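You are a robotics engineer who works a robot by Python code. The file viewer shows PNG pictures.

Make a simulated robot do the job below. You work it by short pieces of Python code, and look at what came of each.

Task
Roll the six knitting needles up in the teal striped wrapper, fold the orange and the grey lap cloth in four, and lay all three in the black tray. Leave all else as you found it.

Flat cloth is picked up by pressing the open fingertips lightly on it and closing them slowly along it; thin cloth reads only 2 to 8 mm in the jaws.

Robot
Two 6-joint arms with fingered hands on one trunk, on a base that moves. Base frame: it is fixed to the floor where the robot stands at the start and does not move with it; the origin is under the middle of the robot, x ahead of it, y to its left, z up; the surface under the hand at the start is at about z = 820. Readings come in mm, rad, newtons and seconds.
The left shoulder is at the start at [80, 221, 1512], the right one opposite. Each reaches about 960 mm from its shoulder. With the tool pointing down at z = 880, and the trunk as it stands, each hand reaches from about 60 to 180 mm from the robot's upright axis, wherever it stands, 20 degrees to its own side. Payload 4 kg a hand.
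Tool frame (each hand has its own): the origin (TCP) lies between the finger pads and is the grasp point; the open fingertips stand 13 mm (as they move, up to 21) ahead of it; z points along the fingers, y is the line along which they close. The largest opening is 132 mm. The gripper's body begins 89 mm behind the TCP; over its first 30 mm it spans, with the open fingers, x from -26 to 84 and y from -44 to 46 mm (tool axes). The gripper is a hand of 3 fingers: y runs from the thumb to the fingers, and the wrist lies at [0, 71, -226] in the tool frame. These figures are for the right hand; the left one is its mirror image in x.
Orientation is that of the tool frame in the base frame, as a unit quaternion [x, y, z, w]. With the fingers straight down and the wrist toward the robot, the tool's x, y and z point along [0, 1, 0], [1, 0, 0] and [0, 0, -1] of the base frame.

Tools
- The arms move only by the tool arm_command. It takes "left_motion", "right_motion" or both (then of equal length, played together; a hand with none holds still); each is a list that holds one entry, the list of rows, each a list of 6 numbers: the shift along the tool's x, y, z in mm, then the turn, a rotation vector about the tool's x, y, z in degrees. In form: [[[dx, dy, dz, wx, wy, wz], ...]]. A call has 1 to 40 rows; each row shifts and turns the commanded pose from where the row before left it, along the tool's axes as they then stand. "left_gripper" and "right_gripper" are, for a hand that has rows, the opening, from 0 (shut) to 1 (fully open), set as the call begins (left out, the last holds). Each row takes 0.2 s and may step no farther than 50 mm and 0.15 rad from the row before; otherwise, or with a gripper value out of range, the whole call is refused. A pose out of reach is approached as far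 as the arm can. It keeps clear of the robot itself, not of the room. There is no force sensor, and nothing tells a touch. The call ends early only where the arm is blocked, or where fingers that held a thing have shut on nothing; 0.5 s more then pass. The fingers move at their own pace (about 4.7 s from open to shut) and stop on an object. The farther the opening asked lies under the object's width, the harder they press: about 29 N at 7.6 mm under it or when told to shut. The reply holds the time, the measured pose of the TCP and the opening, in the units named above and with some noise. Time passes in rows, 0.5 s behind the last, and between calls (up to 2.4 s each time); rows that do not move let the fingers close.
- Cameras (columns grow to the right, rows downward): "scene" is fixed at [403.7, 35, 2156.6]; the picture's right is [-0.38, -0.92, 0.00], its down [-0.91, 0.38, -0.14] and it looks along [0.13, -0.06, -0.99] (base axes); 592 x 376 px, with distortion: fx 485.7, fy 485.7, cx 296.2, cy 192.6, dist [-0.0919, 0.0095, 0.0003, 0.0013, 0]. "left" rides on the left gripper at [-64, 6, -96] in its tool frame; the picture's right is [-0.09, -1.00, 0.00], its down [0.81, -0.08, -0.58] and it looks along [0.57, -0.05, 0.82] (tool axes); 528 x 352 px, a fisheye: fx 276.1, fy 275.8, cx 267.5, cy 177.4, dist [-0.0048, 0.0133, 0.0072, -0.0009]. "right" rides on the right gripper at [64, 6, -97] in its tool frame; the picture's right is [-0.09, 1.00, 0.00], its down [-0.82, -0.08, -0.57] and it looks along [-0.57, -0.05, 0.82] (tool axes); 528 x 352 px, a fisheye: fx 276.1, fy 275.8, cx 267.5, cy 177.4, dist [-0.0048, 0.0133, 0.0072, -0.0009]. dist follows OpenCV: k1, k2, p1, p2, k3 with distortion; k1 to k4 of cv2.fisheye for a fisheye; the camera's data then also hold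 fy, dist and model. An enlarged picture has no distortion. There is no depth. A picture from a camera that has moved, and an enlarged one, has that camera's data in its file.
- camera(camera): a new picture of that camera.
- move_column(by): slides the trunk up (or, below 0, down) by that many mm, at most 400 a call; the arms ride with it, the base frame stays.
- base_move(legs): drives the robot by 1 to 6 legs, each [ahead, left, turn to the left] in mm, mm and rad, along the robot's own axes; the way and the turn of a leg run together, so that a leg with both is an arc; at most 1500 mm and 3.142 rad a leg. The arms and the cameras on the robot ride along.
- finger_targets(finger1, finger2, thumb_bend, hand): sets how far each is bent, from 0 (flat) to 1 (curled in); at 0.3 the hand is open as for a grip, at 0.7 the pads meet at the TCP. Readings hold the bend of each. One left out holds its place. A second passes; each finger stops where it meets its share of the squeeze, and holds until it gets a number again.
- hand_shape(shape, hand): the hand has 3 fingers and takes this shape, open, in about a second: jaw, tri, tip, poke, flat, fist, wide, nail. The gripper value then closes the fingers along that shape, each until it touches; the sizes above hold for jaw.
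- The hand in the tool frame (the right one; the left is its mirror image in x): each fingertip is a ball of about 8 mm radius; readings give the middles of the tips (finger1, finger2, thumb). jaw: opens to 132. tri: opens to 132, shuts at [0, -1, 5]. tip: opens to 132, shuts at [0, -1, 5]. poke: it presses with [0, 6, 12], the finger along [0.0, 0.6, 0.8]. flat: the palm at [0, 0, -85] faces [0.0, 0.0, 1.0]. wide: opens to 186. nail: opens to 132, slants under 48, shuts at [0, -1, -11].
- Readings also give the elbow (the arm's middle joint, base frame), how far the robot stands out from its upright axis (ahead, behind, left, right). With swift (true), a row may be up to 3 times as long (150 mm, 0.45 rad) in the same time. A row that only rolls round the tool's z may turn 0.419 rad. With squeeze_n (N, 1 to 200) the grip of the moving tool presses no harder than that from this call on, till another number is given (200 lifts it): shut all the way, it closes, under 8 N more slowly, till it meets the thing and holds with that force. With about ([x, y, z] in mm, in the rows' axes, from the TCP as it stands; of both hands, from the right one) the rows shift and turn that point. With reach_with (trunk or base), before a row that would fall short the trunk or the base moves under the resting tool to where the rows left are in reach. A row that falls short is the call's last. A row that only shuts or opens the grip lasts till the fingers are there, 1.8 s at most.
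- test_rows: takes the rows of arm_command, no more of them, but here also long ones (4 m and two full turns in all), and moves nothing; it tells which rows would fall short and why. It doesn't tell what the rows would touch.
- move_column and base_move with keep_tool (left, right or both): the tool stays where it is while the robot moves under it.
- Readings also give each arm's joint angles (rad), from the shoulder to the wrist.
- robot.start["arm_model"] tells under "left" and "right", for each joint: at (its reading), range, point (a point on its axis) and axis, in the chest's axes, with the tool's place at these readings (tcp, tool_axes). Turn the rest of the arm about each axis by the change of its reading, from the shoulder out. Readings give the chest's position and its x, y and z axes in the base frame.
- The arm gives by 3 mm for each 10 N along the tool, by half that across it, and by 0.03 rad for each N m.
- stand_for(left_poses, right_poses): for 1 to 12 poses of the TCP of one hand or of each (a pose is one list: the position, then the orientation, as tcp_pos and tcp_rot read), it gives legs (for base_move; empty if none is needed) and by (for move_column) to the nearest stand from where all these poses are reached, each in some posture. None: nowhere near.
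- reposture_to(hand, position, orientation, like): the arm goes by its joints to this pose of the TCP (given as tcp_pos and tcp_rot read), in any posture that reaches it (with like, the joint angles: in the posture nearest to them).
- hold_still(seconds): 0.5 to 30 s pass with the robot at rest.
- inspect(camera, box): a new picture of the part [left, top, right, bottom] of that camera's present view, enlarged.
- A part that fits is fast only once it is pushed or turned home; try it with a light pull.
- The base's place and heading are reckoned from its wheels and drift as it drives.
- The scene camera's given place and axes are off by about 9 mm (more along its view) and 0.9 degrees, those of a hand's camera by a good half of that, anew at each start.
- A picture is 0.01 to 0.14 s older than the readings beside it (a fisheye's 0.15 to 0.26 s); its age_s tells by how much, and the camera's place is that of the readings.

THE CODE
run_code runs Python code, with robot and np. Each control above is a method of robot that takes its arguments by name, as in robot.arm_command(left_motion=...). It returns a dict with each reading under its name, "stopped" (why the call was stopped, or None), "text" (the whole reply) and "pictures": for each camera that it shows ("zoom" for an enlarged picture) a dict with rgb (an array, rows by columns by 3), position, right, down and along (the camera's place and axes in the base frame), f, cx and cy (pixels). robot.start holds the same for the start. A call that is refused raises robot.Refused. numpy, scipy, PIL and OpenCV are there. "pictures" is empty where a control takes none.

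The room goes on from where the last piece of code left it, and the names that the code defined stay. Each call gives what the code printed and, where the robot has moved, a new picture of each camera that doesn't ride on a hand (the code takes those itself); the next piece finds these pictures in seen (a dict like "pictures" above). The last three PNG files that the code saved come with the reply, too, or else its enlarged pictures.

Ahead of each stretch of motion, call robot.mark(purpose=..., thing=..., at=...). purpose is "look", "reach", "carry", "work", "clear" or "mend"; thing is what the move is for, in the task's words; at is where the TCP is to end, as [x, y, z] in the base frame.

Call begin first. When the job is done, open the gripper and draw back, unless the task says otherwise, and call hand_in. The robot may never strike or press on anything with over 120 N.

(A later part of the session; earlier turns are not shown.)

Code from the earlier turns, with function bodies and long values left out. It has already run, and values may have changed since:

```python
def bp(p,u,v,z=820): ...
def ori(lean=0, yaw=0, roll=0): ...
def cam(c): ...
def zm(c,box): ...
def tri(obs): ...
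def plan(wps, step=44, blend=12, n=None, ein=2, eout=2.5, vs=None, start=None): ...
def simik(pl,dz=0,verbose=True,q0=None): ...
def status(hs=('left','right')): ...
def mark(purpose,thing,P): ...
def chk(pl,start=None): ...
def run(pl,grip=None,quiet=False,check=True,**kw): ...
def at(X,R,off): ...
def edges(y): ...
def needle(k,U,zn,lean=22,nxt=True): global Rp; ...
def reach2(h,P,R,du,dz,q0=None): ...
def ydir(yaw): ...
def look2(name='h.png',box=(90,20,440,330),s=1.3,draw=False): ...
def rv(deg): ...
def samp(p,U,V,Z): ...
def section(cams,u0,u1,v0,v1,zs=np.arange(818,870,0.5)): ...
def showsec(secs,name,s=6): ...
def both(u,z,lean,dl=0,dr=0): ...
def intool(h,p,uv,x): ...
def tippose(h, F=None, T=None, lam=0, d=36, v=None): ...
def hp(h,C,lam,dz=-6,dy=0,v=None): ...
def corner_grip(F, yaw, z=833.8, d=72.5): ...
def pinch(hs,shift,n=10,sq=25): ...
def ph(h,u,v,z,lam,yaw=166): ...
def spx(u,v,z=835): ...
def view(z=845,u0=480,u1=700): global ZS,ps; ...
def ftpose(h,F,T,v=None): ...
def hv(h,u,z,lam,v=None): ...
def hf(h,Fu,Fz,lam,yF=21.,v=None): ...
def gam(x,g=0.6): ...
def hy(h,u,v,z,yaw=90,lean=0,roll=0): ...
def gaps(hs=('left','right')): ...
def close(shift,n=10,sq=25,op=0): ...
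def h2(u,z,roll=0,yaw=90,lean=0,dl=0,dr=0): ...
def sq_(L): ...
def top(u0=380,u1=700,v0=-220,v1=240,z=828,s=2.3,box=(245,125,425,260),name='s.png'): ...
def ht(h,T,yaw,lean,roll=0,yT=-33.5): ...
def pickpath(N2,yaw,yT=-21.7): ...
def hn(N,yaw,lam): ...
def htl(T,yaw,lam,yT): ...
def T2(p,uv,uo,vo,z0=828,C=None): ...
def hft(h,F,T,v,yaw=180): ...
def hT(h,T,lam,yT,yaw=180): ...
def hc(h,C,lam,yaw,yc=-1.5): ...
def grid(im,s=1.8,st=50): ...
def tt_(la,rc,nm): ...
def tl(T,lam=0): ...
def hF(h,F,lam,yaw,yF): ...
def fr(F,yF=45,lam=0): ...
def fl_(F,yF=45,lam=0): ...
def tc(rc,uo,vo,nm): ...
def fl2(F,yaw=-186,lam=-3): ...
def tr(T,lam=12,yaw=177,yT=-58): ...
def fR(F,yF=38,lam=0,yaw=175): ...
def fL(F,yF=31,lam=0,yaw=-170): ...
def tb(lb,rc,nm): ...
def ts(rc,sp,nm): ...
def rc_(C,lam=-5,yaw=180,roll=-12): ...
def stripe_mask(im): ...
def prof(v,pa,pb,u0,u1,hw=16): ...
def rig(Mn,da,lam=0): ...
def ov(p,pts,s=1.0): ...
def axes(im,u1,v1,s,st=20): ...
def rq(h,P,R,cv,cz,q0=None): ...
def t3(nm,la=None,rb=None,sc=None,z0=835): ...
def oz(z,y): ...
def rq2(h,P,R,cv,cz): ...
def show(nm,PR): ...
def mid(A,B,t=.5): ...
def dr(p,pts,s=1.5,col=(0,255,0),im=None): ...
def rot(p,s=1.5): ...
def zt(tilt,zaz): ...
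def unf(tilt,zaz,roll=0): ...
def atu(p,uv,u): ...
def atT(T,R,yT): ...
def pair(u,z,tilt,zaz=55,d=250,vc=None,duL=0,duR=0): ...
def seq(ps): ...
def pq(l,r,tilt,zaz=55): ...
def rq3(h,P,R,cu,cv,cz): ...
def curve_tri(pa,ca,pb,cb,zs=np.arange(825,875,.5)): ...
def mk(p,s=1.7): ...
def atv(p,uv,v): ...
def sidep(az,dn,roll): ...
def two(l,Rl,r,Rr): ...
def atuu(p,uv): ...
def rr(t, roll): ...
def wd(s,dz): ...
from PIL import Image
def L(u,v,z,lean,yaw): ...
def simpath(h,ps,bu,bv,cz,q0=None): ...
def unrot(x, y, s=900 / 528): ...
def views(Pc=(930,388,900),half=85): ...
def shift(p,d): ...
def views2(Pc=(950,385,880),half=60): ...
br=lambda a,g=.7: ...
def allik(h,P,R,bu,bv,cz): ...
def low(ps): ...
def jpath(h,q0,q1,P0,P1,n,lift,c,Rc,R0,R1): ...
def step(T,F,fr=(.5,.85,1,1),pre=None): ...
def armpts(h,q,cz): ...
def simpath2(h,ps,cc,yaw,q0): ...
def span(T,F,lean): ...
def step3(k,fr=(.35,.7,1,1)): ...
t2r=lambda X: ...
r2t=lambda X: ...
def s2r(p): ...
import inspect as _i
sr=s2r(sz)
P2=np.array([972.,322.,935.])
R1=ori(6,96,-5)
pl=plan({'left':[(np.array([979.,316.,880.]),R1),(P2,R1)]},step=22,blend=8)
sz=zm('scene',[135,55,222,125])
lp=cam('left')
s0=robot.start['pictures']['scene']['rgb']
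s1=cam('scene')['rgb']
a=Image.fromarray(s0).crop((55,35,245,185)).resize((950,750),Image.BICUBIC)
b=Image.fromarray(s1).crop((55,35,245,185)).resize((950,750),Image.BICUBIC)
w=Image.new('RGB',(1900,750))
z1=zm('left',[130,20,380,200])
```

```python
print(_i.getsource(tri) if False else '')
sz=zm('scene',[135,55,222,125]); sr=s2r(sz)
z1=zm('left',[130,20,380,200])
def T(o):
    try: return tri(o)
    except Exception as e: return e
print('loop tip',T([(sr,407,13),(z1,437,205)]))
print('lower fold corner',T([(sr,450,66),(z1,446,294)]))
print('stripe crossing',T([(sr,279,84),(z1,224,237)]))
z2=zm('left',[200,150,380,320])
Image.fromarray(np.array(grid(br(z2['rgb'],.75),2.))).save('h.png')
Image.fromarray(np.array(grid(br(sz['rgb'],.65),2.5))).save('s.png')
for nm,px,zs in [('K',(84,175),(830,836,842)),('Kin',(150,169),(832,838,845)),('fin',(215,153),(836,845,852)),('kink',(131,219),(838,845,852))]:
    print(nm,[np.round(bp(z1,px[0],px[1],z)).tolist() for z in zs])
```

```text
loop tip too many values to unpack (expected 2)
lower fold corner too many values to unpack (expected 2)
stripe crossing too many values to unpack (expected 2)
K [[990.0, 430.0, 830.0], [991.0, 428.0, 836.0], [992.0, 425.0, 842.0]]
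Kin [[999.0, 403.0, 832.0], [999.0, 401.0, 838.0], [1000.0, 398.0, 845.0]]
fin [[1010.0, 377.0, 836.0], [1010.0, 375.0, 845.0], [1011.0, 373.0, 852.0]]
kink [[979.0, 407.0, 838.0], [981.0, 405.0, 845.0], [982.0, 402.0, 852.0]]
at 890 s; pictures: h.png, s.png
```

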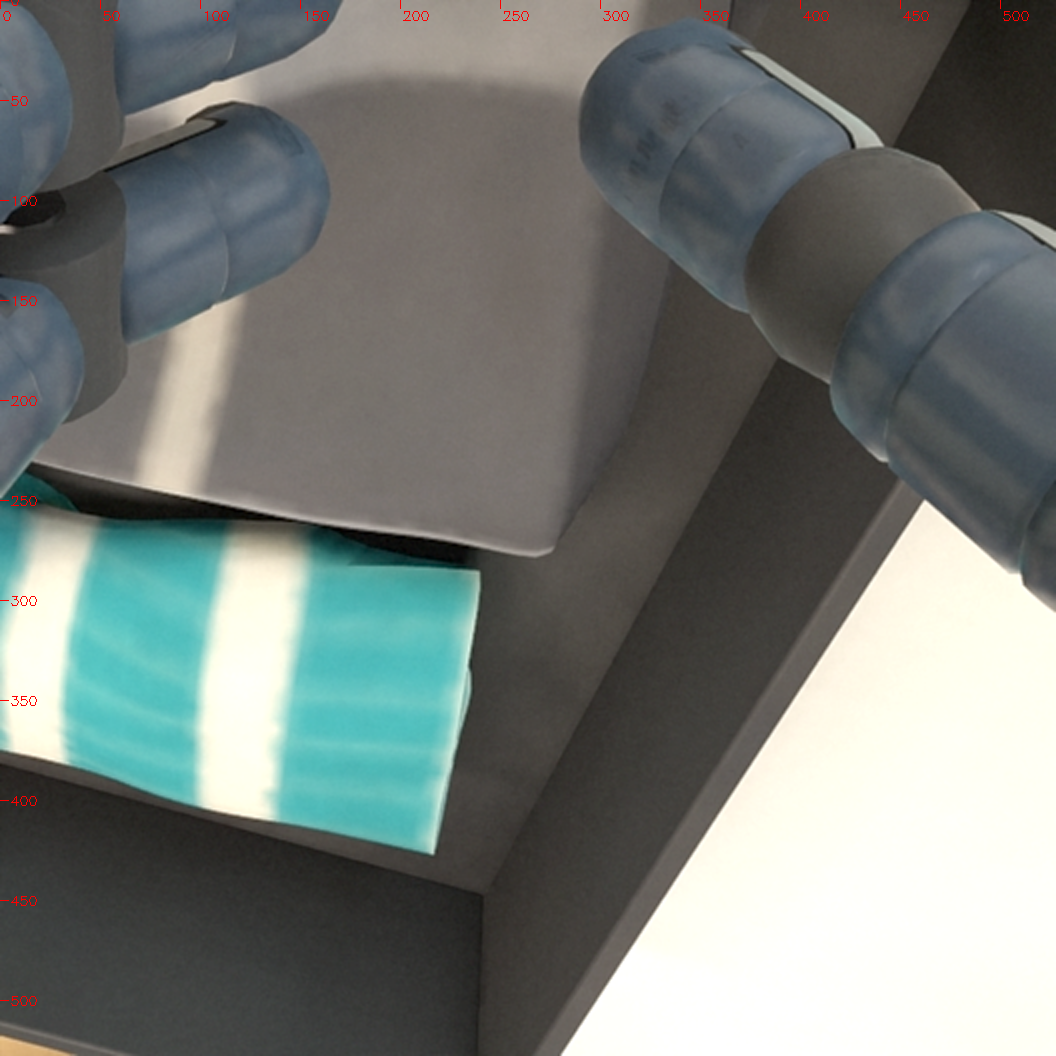

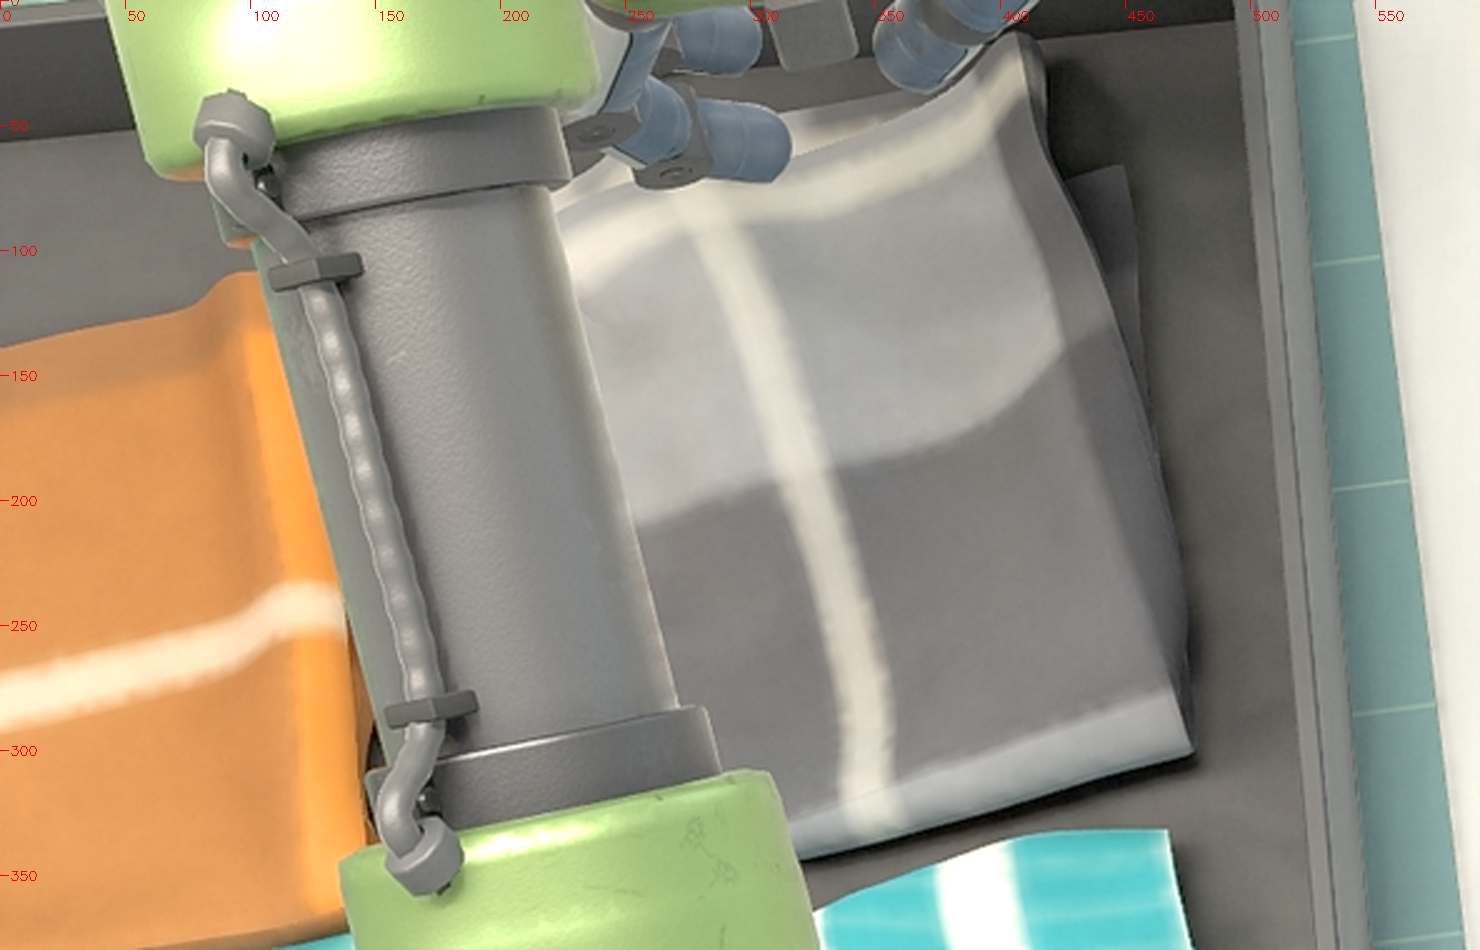

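```python
print('loop tip',T([(sr,(407,13)),(z1,(437,205))]))
print('lower fold corner',T([(sr,(450,66)),(z1,(446,294))]))
print('stripe crossing',T([(sr,(279,84)),(z1,(224,237))]))
print('C',T([(sr,(477,301)),(z2,(274,276))]))
print('roll end',T([(sr,(467,332)),(z2,(239,286))]))
```

```text
loop tip (array([1010.45,  292.23,  848.96]), [np.float64(1.5145753451159596), np.float64(0.5452471242417738)])
lower fold corner (array([979.42, 275.73, 841.15]), [np.float64(2.622884976658771), np.float64(0.9442385915970504)])
stripe crossing (array([983.13, 366.1 , 850.08]), [np.float64(1.4264427215808566), np.float64(0.5135193797691264)])
C (array([844.77, 280.55, 846.37]), [np.float64(1.9412787626587884), np.float64(0.6988603545572057)])
roll end (array([830.69, 290.09, 840.52]), [np.float64(2.9143676983463993), np.float64(1.0491723714047865)])
at 890 s; pictures: none, as the robot has not moved
```

```python
print([ (j['range']) for j in robot.start['arm_model']['left']['joints']] if 'joints' in robot.start['arm_model']['left'] else robot.start['arm_model']['left'])
print(np.round(ori(6,96,-5),2)); print(np.round(ori(30,0,0),2))
for Pe,Re in [((560,230,1000),ori(6,60,-5)),((560,200,1000),ori(10,30,0)),((600,150,1000),ori(15,10,0)),((520,150,980),ori(15,0,0))]:
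    Pe=np.array(Pe,float)
    pl=plan({'left':[(Pe,Re)]},step=40)
    r=simik(pl)
    print(Pe,chk(pl), type(r))
    try: print(np.round(np.array(r['left'][0] if isinstance(r['left'],tuple) else r['left'])[-1],2))
    except Exception as e: print(str(r)[:600])
```

```text
{'at': [0.14905, 0.83671, 0.0, 0.50108, -0.10838, -2.02685, -0.16022], 'range': [[-1.8675, 1.8675], [-1.15192, 2.16421], [0.0, 0.0], [0.03491, 2.56563], [-2.86234, 2.86234], [-2.00713, 2.00713], [-3.00197, 3.00197]], 'point': [[73.7, 220.1, 104.1], [74.1, 220.2, 0.5], [157.0, 232.6, -74.5], [375.4, 265.4, -221.3], [472.3, 280.0, -283.1], [696.3, 313.6, -336.0], [651.5, 313.7, -389.8]], 'axis': [[-0.0039, -0.0004, 1.0], [0.1486, -0.9889, 0.0002], [0.0, 0.0, 0.0], [0.1486, -0.9889, 0.0002], [-0.9631, -0.1446, 0.2271], [0.1234, -0.9868, -0.1051], [0.639, -0.002, 0.7692]], 'slides': [False, False, False, False, False, False, False], 'tcp': [626.7, 314.3, -561.9], 'tool_axes': [[-0.0007, 1.0, 0.0032], [1.0, 0.0007, 0.0049], [0.0049, 0.0032, -1.0]]}
[[-0.99 -0.1   0.08]
 [-0.1   0.99  0.11]
 [-0.09  0.1  -0.99]]
[[ 0.    0.87  0.5 ]
 [ 1.    0.    0.  ]
 [ 0.    0.5  -0.87]]
left n 13 max err 139.1 at 11 qmin [ 0.74  0.11  0.    1.21  0.6  -2.01  1.8 ] qmax [ 1.    0.75  0.    2.57  1.11 -1.78  2.26] dq 0.17
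left hand would fall short row 4, 5, 6, 7, 8, 9, 10, 11, 12 (row 4: joint 5 at its end (1 is at the shoulder); short by 16.0 mm and 0.017 rad; the last pose is in reach with the trunk moved by 200.0 mm; with reach_with the robot looks for a place from which the rows are in reach)
[ 560.  230. 1000.] False <class 'dict'>
[ 0.74  0.11  0.    2.57  1.11 -2.01  2.26]
left n 14 max err 220.7 at 13 qmin [ 0.61  0.31  0.    1.2   0.6  -2.01  1.76] qmax [ 1.    0.75  0.    2.46  1.49 -1.79  2.32] dq 0.15
left hand would fall short row 4, 5, 6, 7, 8, 9, 10, 11, 12, 13 (row 4: joint 5 at its end (1 is at the shoulder); short by 29.0 mm and 0.07 rad; no clear posture reaches the last pose from here; it does with the base 0.0 mm ahead and 200.0 to the left and the trunk moved by 150.0; with reach_with the robot looks for a place from which the rows are in reach)
[ 560.  200. 1000.] False <class 'dict'>
[ 0.61  0.31  0.    2.46  1.49 -2.01  2.32]
left n 15 max err 259.5 at 14 qmin [ 0.51  0.41  0.    1.2   0.6  -2.01  1.6 ] qmax [ 1.    0.76  0.    2.29  1.38 -1.78  1.99] dq 0.15
left hand would fall short row 4, 5, 6, 7, 8, 9, 10, 11, 12, 13, 14 (row 4: joint 5 at its end (1 is at the shoulder); short by 21.0 mm and 0.07 rad; no clear posture reaches the last pose from here; it does with the base 0.0 mm ahead and 300.0 to the left and the trunk moved by 150.0; with reach_with the robot looks for a place from which the rows are in reach)
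[ 600.  150. 1000.] False <class 'dict'>
[ 0.51  0.44  0.    2.29  1.38 -2.01  1.99]
left n 17 max err 266.1 at 16 qmin [ 0.37  0.29  0.    1.2   0.6  -2.01  1.58] qmax [ 1.    0.76  0.    2.46  1.54 -1.78  2.11] dq 0.14
left hand would fall short row 4, 5, 6, 7, 8, 9, 10, 11, 12, 13, 14, 15, 16 (row 4: joint 5 at its end (1 is at the shoulder); short by 20.0 mm and 0.07 rad; the last pose is in reach with the trunk moved by 250.0 mm; with reach_with the robot looks for a place from which the rows are in reach)
[520. 150. 980.] False <class 'dict'>
[ 0.37  0.31  0.    2.46  1.54 -2.01  2.11]
at 890 s; pictures: scene
```

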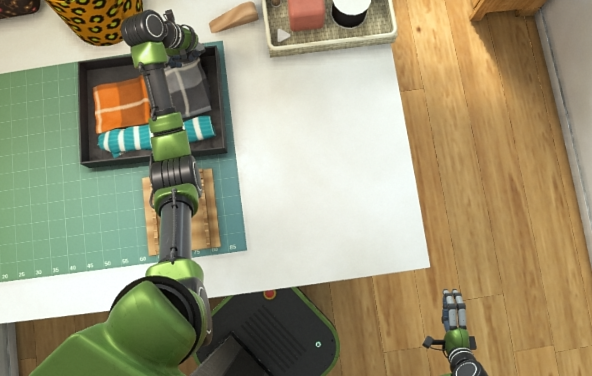

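```python
for Pe,Re in [((800,50,1000),ori(6,66,-30)),((760,60,1000),ori(6,66,-35)),((740,40,990),ori(6,60,-35))]:
    Pe=np.array(Pe,float)
    pl=plan({'left':[(np.array([940.,290.,975.]),ori(6,92,-14)),(Pe,Re)]},step=40,blend=25)
    r=simik(pl)
    print(Pe,chk(pl))
    try: print(np.round(np.array(r['left'][0] if isinstance(r['left'],tuple) else r['left'])[-1],2))
    except Exception as e: print(str(r)[:600])
```

```text
left n 11 max err 0.1 at 0 qmin [ 0.49  0.39  0.    1.22  0.58 -1.84  1.73] qmax [ 1.    0.75  0.    1.96  0.62 -1.77  1.8 ] dq 0.17
[ 800.   50. 1000.] True
[ 0.49  0.39  0.    1.96  0.58 -1.78  1.73]
left n 12 max err 0.1 at 0 qmin [ 0.46  0.25  0.    1.22  0.55 -1.85  1.71] qmax [ 1.    0.75  0.    2.14  0.62 -1.73  1.8 ] dq 0.17
[ 760.   60. 1000.] True
[ 0.46  0.25  0.    2.14  0.55 -1.73  1.71]
left n 12 max err 0.1 at 0 qmin [ 0.43  0.23  0.    1.23  0.59 -1.85  1.65] qmax [ 1.    0.75  0.    2.13  0.64 -1.74  1.8 ] dq 0.17
[740.  40. 990.] True
[ 0.43  0.23  0.    2.13  0.6  -1.74  1.65]
at 890 s; pictures: scene
```

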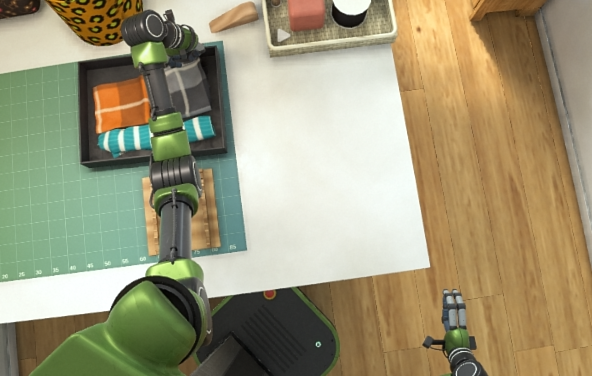

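```python
Pe=np.array([780.,55.,1000.])
pl=plan({'left':[(np.array([940.,290.,975.]),ori(6,92,-14)),(Pe,ori(6,66,-32))]},step=36,blend=25)
print(chk(pl))
mark('clear','grey lap cloth',Pe)
run(pl,{'left':70})
top(700,1040,260,710,838,2.4,box=(55,35,245,185),name='t.png')
sz=zm('scene',[145,55,222,125]); Image.fromarray(np.array(grid(br(sz['rgb'],.65),2.2))).save('s.png')
```

```text
True
left P [777.8  53.4 999.2] err [-2.2 -1.6 -0.8] rerr [0.  0.  0.4] w 69.9 tips [[-12.0, 43.6, 4.7], [11.8, 42.8, 5.2], [-0.1, -43.6, 4.3]] q [0.475, 0.316, 0.0, 2.065, 0.565, -1.768, 1.733]
t 892.4 stopped None chest z 1321.2
at 892 s; pictures: scene, t.png, s.png
```

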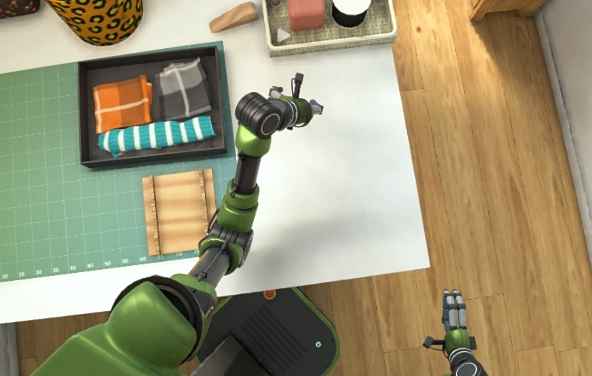

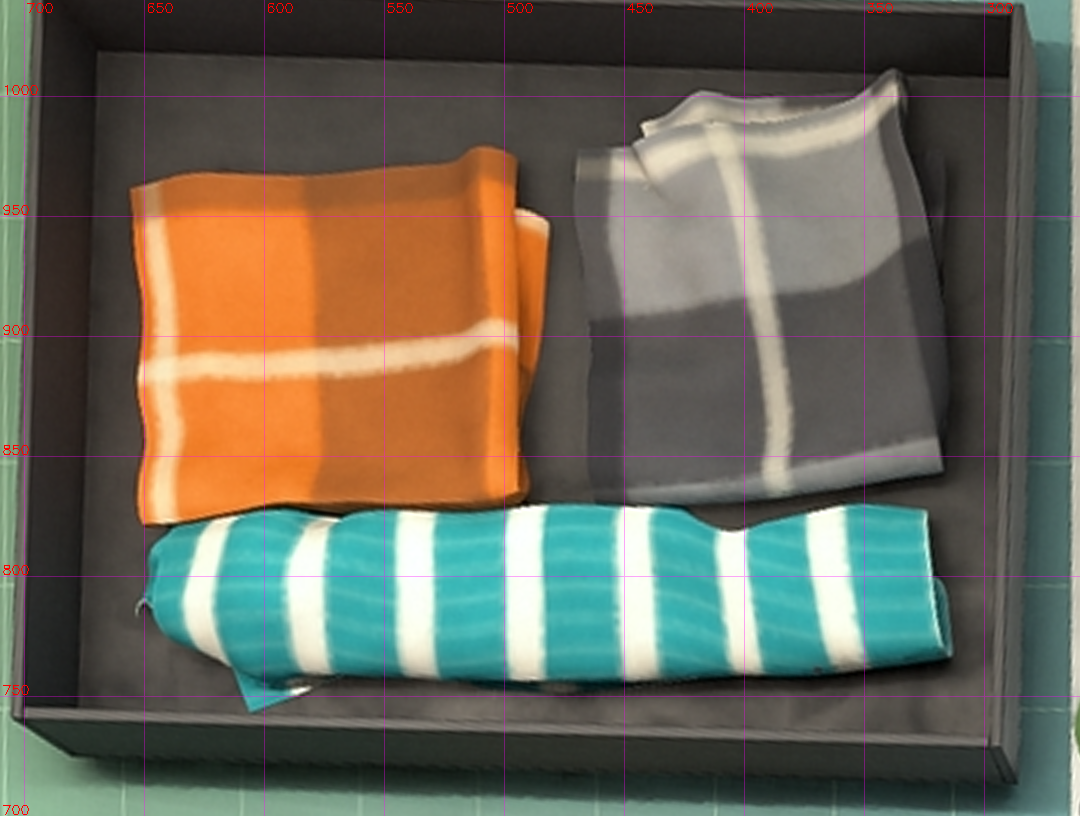

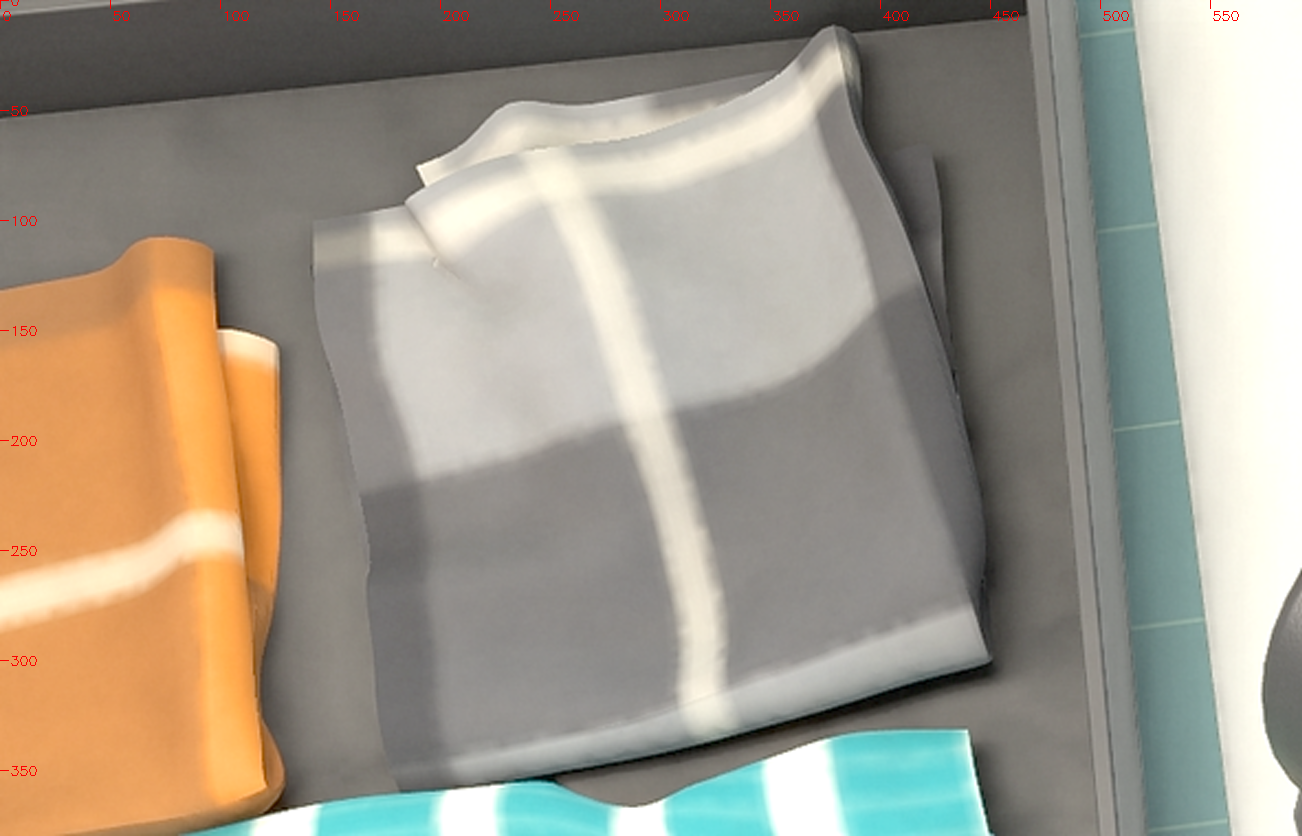

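```python
s1=cam('scene')['rgb']
w=Image.new('RGB',(1184,1504)); w.paste(Image.fromarray(s0).resize((1184,752),Image.BICUBIC),(0,0)); w.paste(Image.fromarray(s1).resize((1184,752),Image.BICUBIC),(0,752)); w.save('t.png')
sz=zm('scene',[88,105,158,165]); Image.fromarray(np.array(br(sz['rgb'],.7))).resize((1184,int(1184*sz['rgb'].shape[0]/sz['rgb'].shape[1]))).save('s.png')
sz=zm('scene',[155,100,225,160]); Image.fromarray(np.array(br(sz['rgb'],.7))).resize((1184,int(1184*sz['rgb'].shape[0]/sz['rgb'].shape[1]))).save('h.png')
status()
```

```text
left P [777.8  53.4 999.2] err [-2.2 -1.6 -0.8] rerr [0.  0.  0.4] w 69.9 tips [[-12.0, 43.6, 4.7], [11.8, 42.8, 5.2], [-0.1, -43.6, 4.3]] q [0.475, 0.316, 0.0, 2.065, 0.565, -1.768, 1.733]
right P [ 219.6 -239.1  899.6] err [-0.3 -0.3 -0.2] rerr [ 0.1 -0.1  0.1] w 24.9 tips [[11.9, 19.8, 5.3], [-12.1, 19.9, 4.8], [-0.1, -22.0, 4.0]] q [0.311, -0.086, 0.0, 2.1, 0.419, -1.782, -0.988]
t 892.4 stopped None chest z 1321.2
at 892 s; pictures: t.png, s.png, h.png
```

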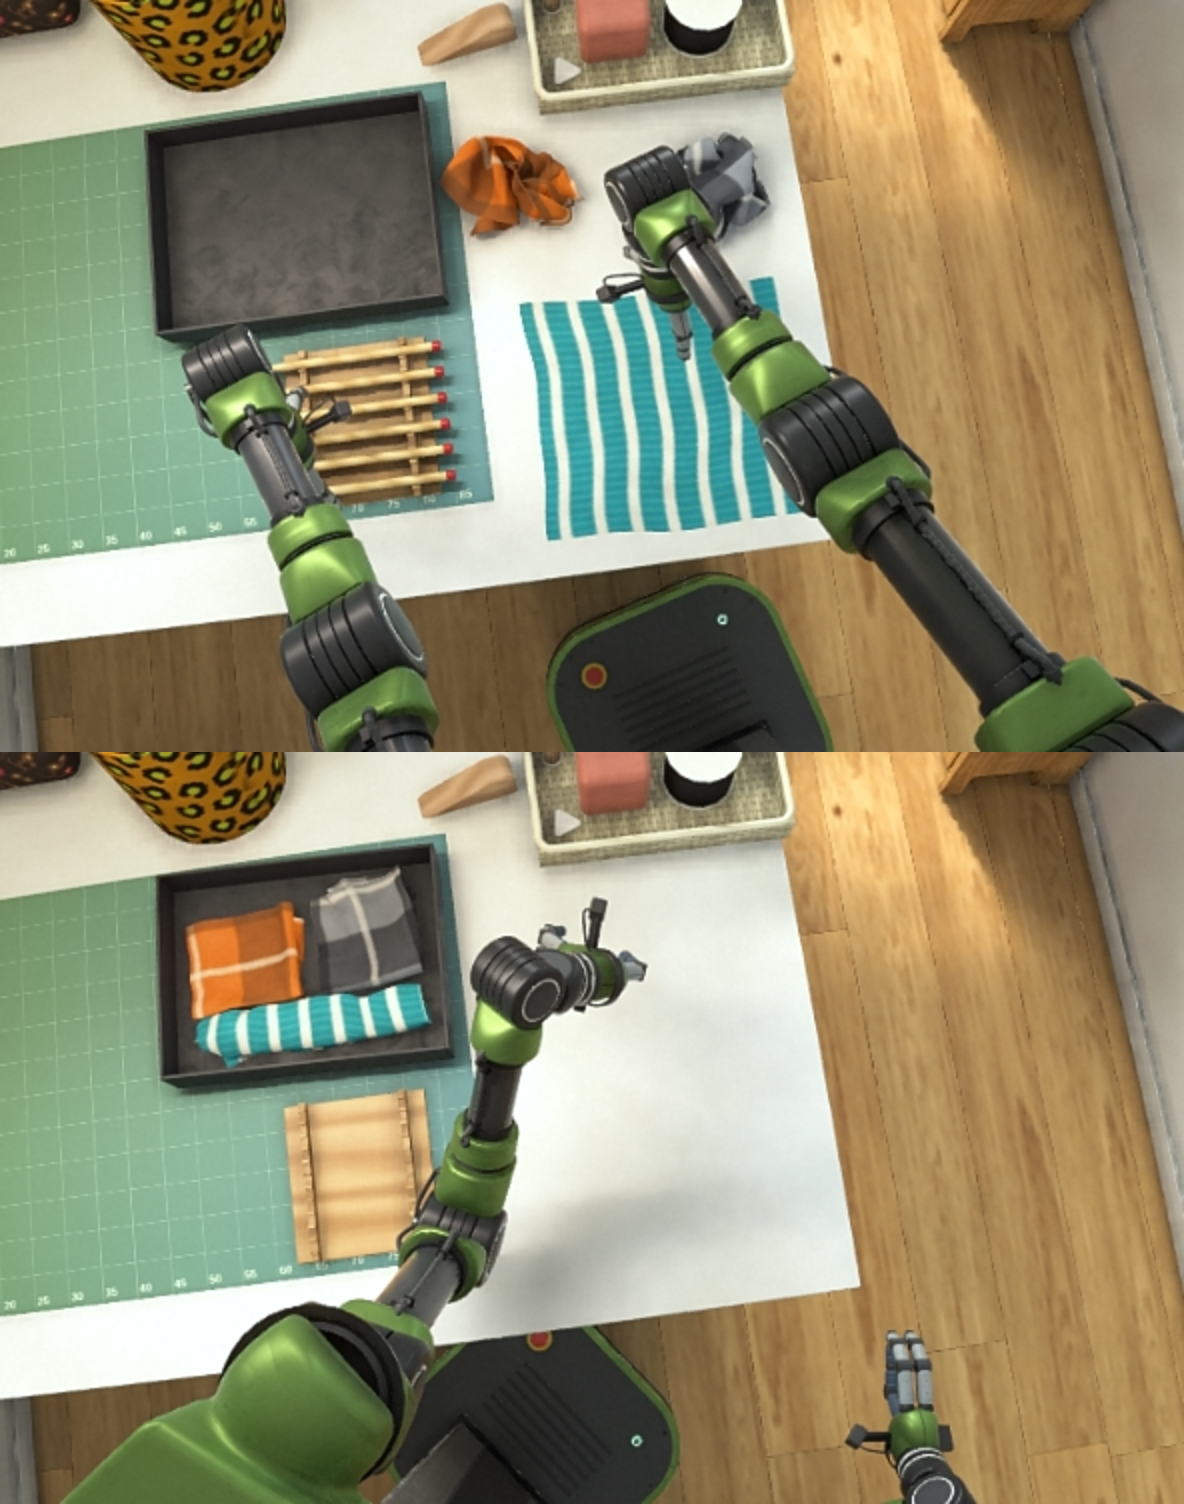

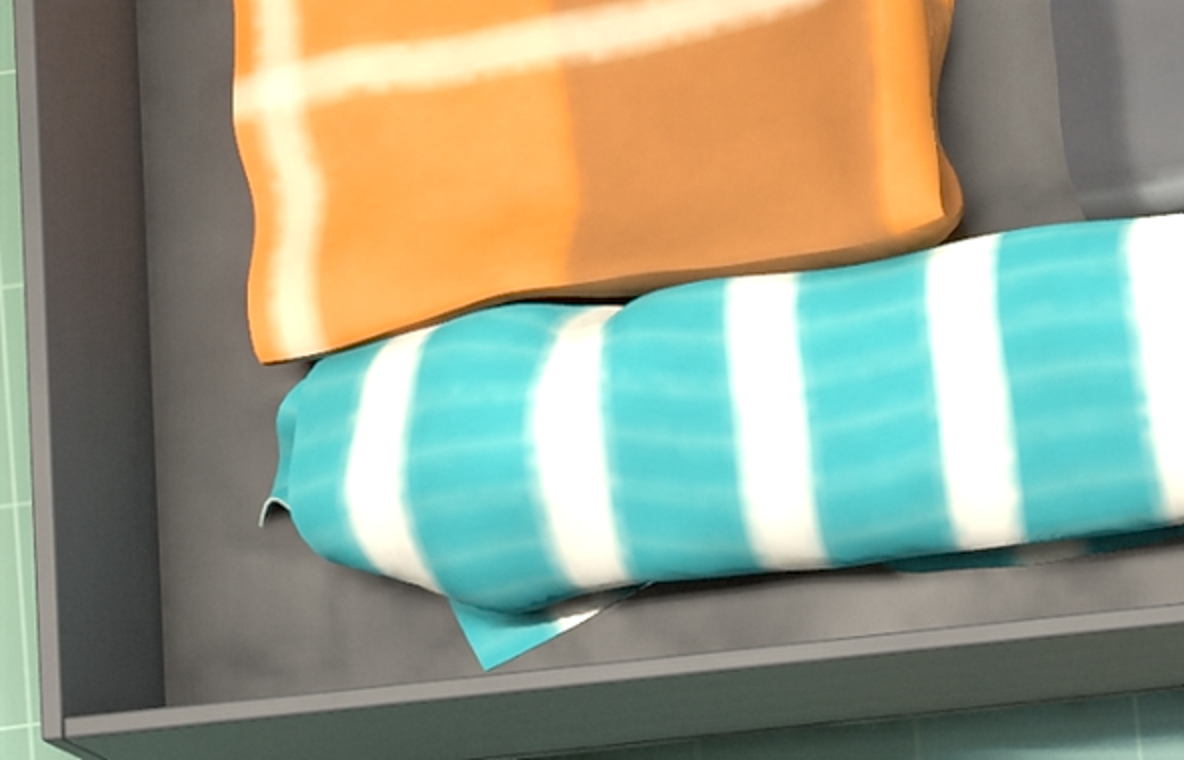

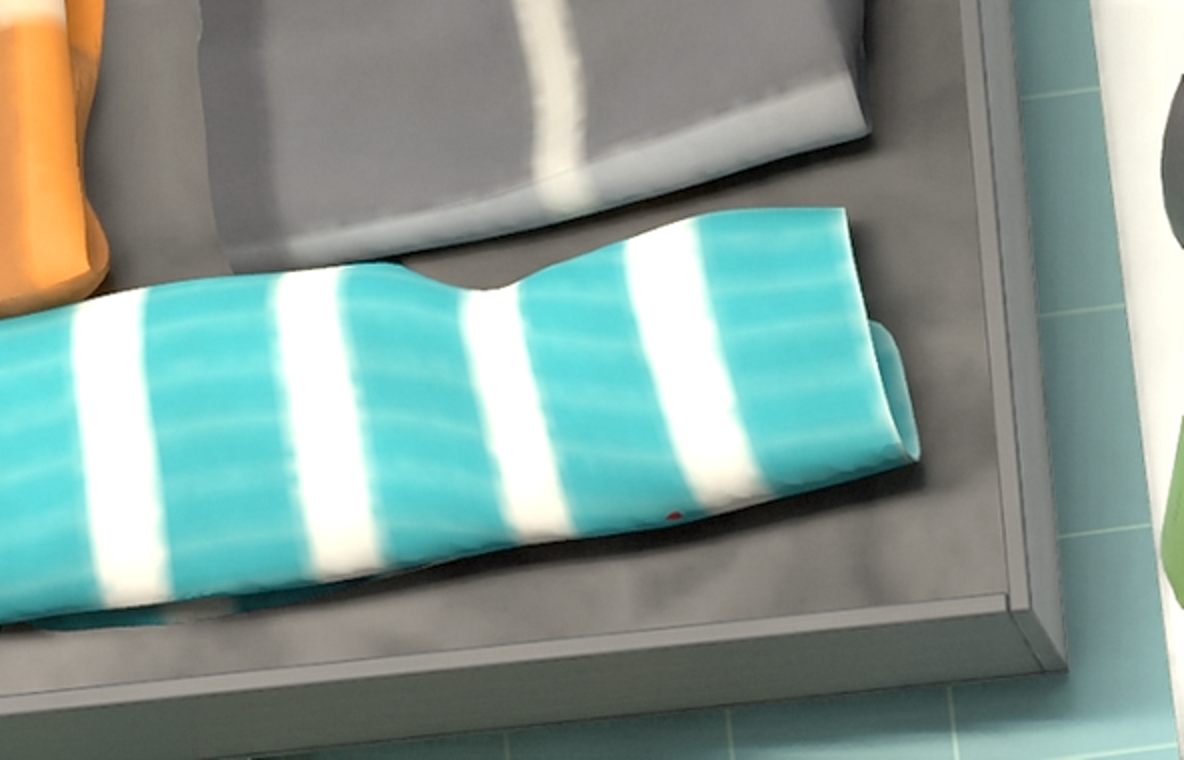

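Request:
hand_in()

```text
Handed in.
```

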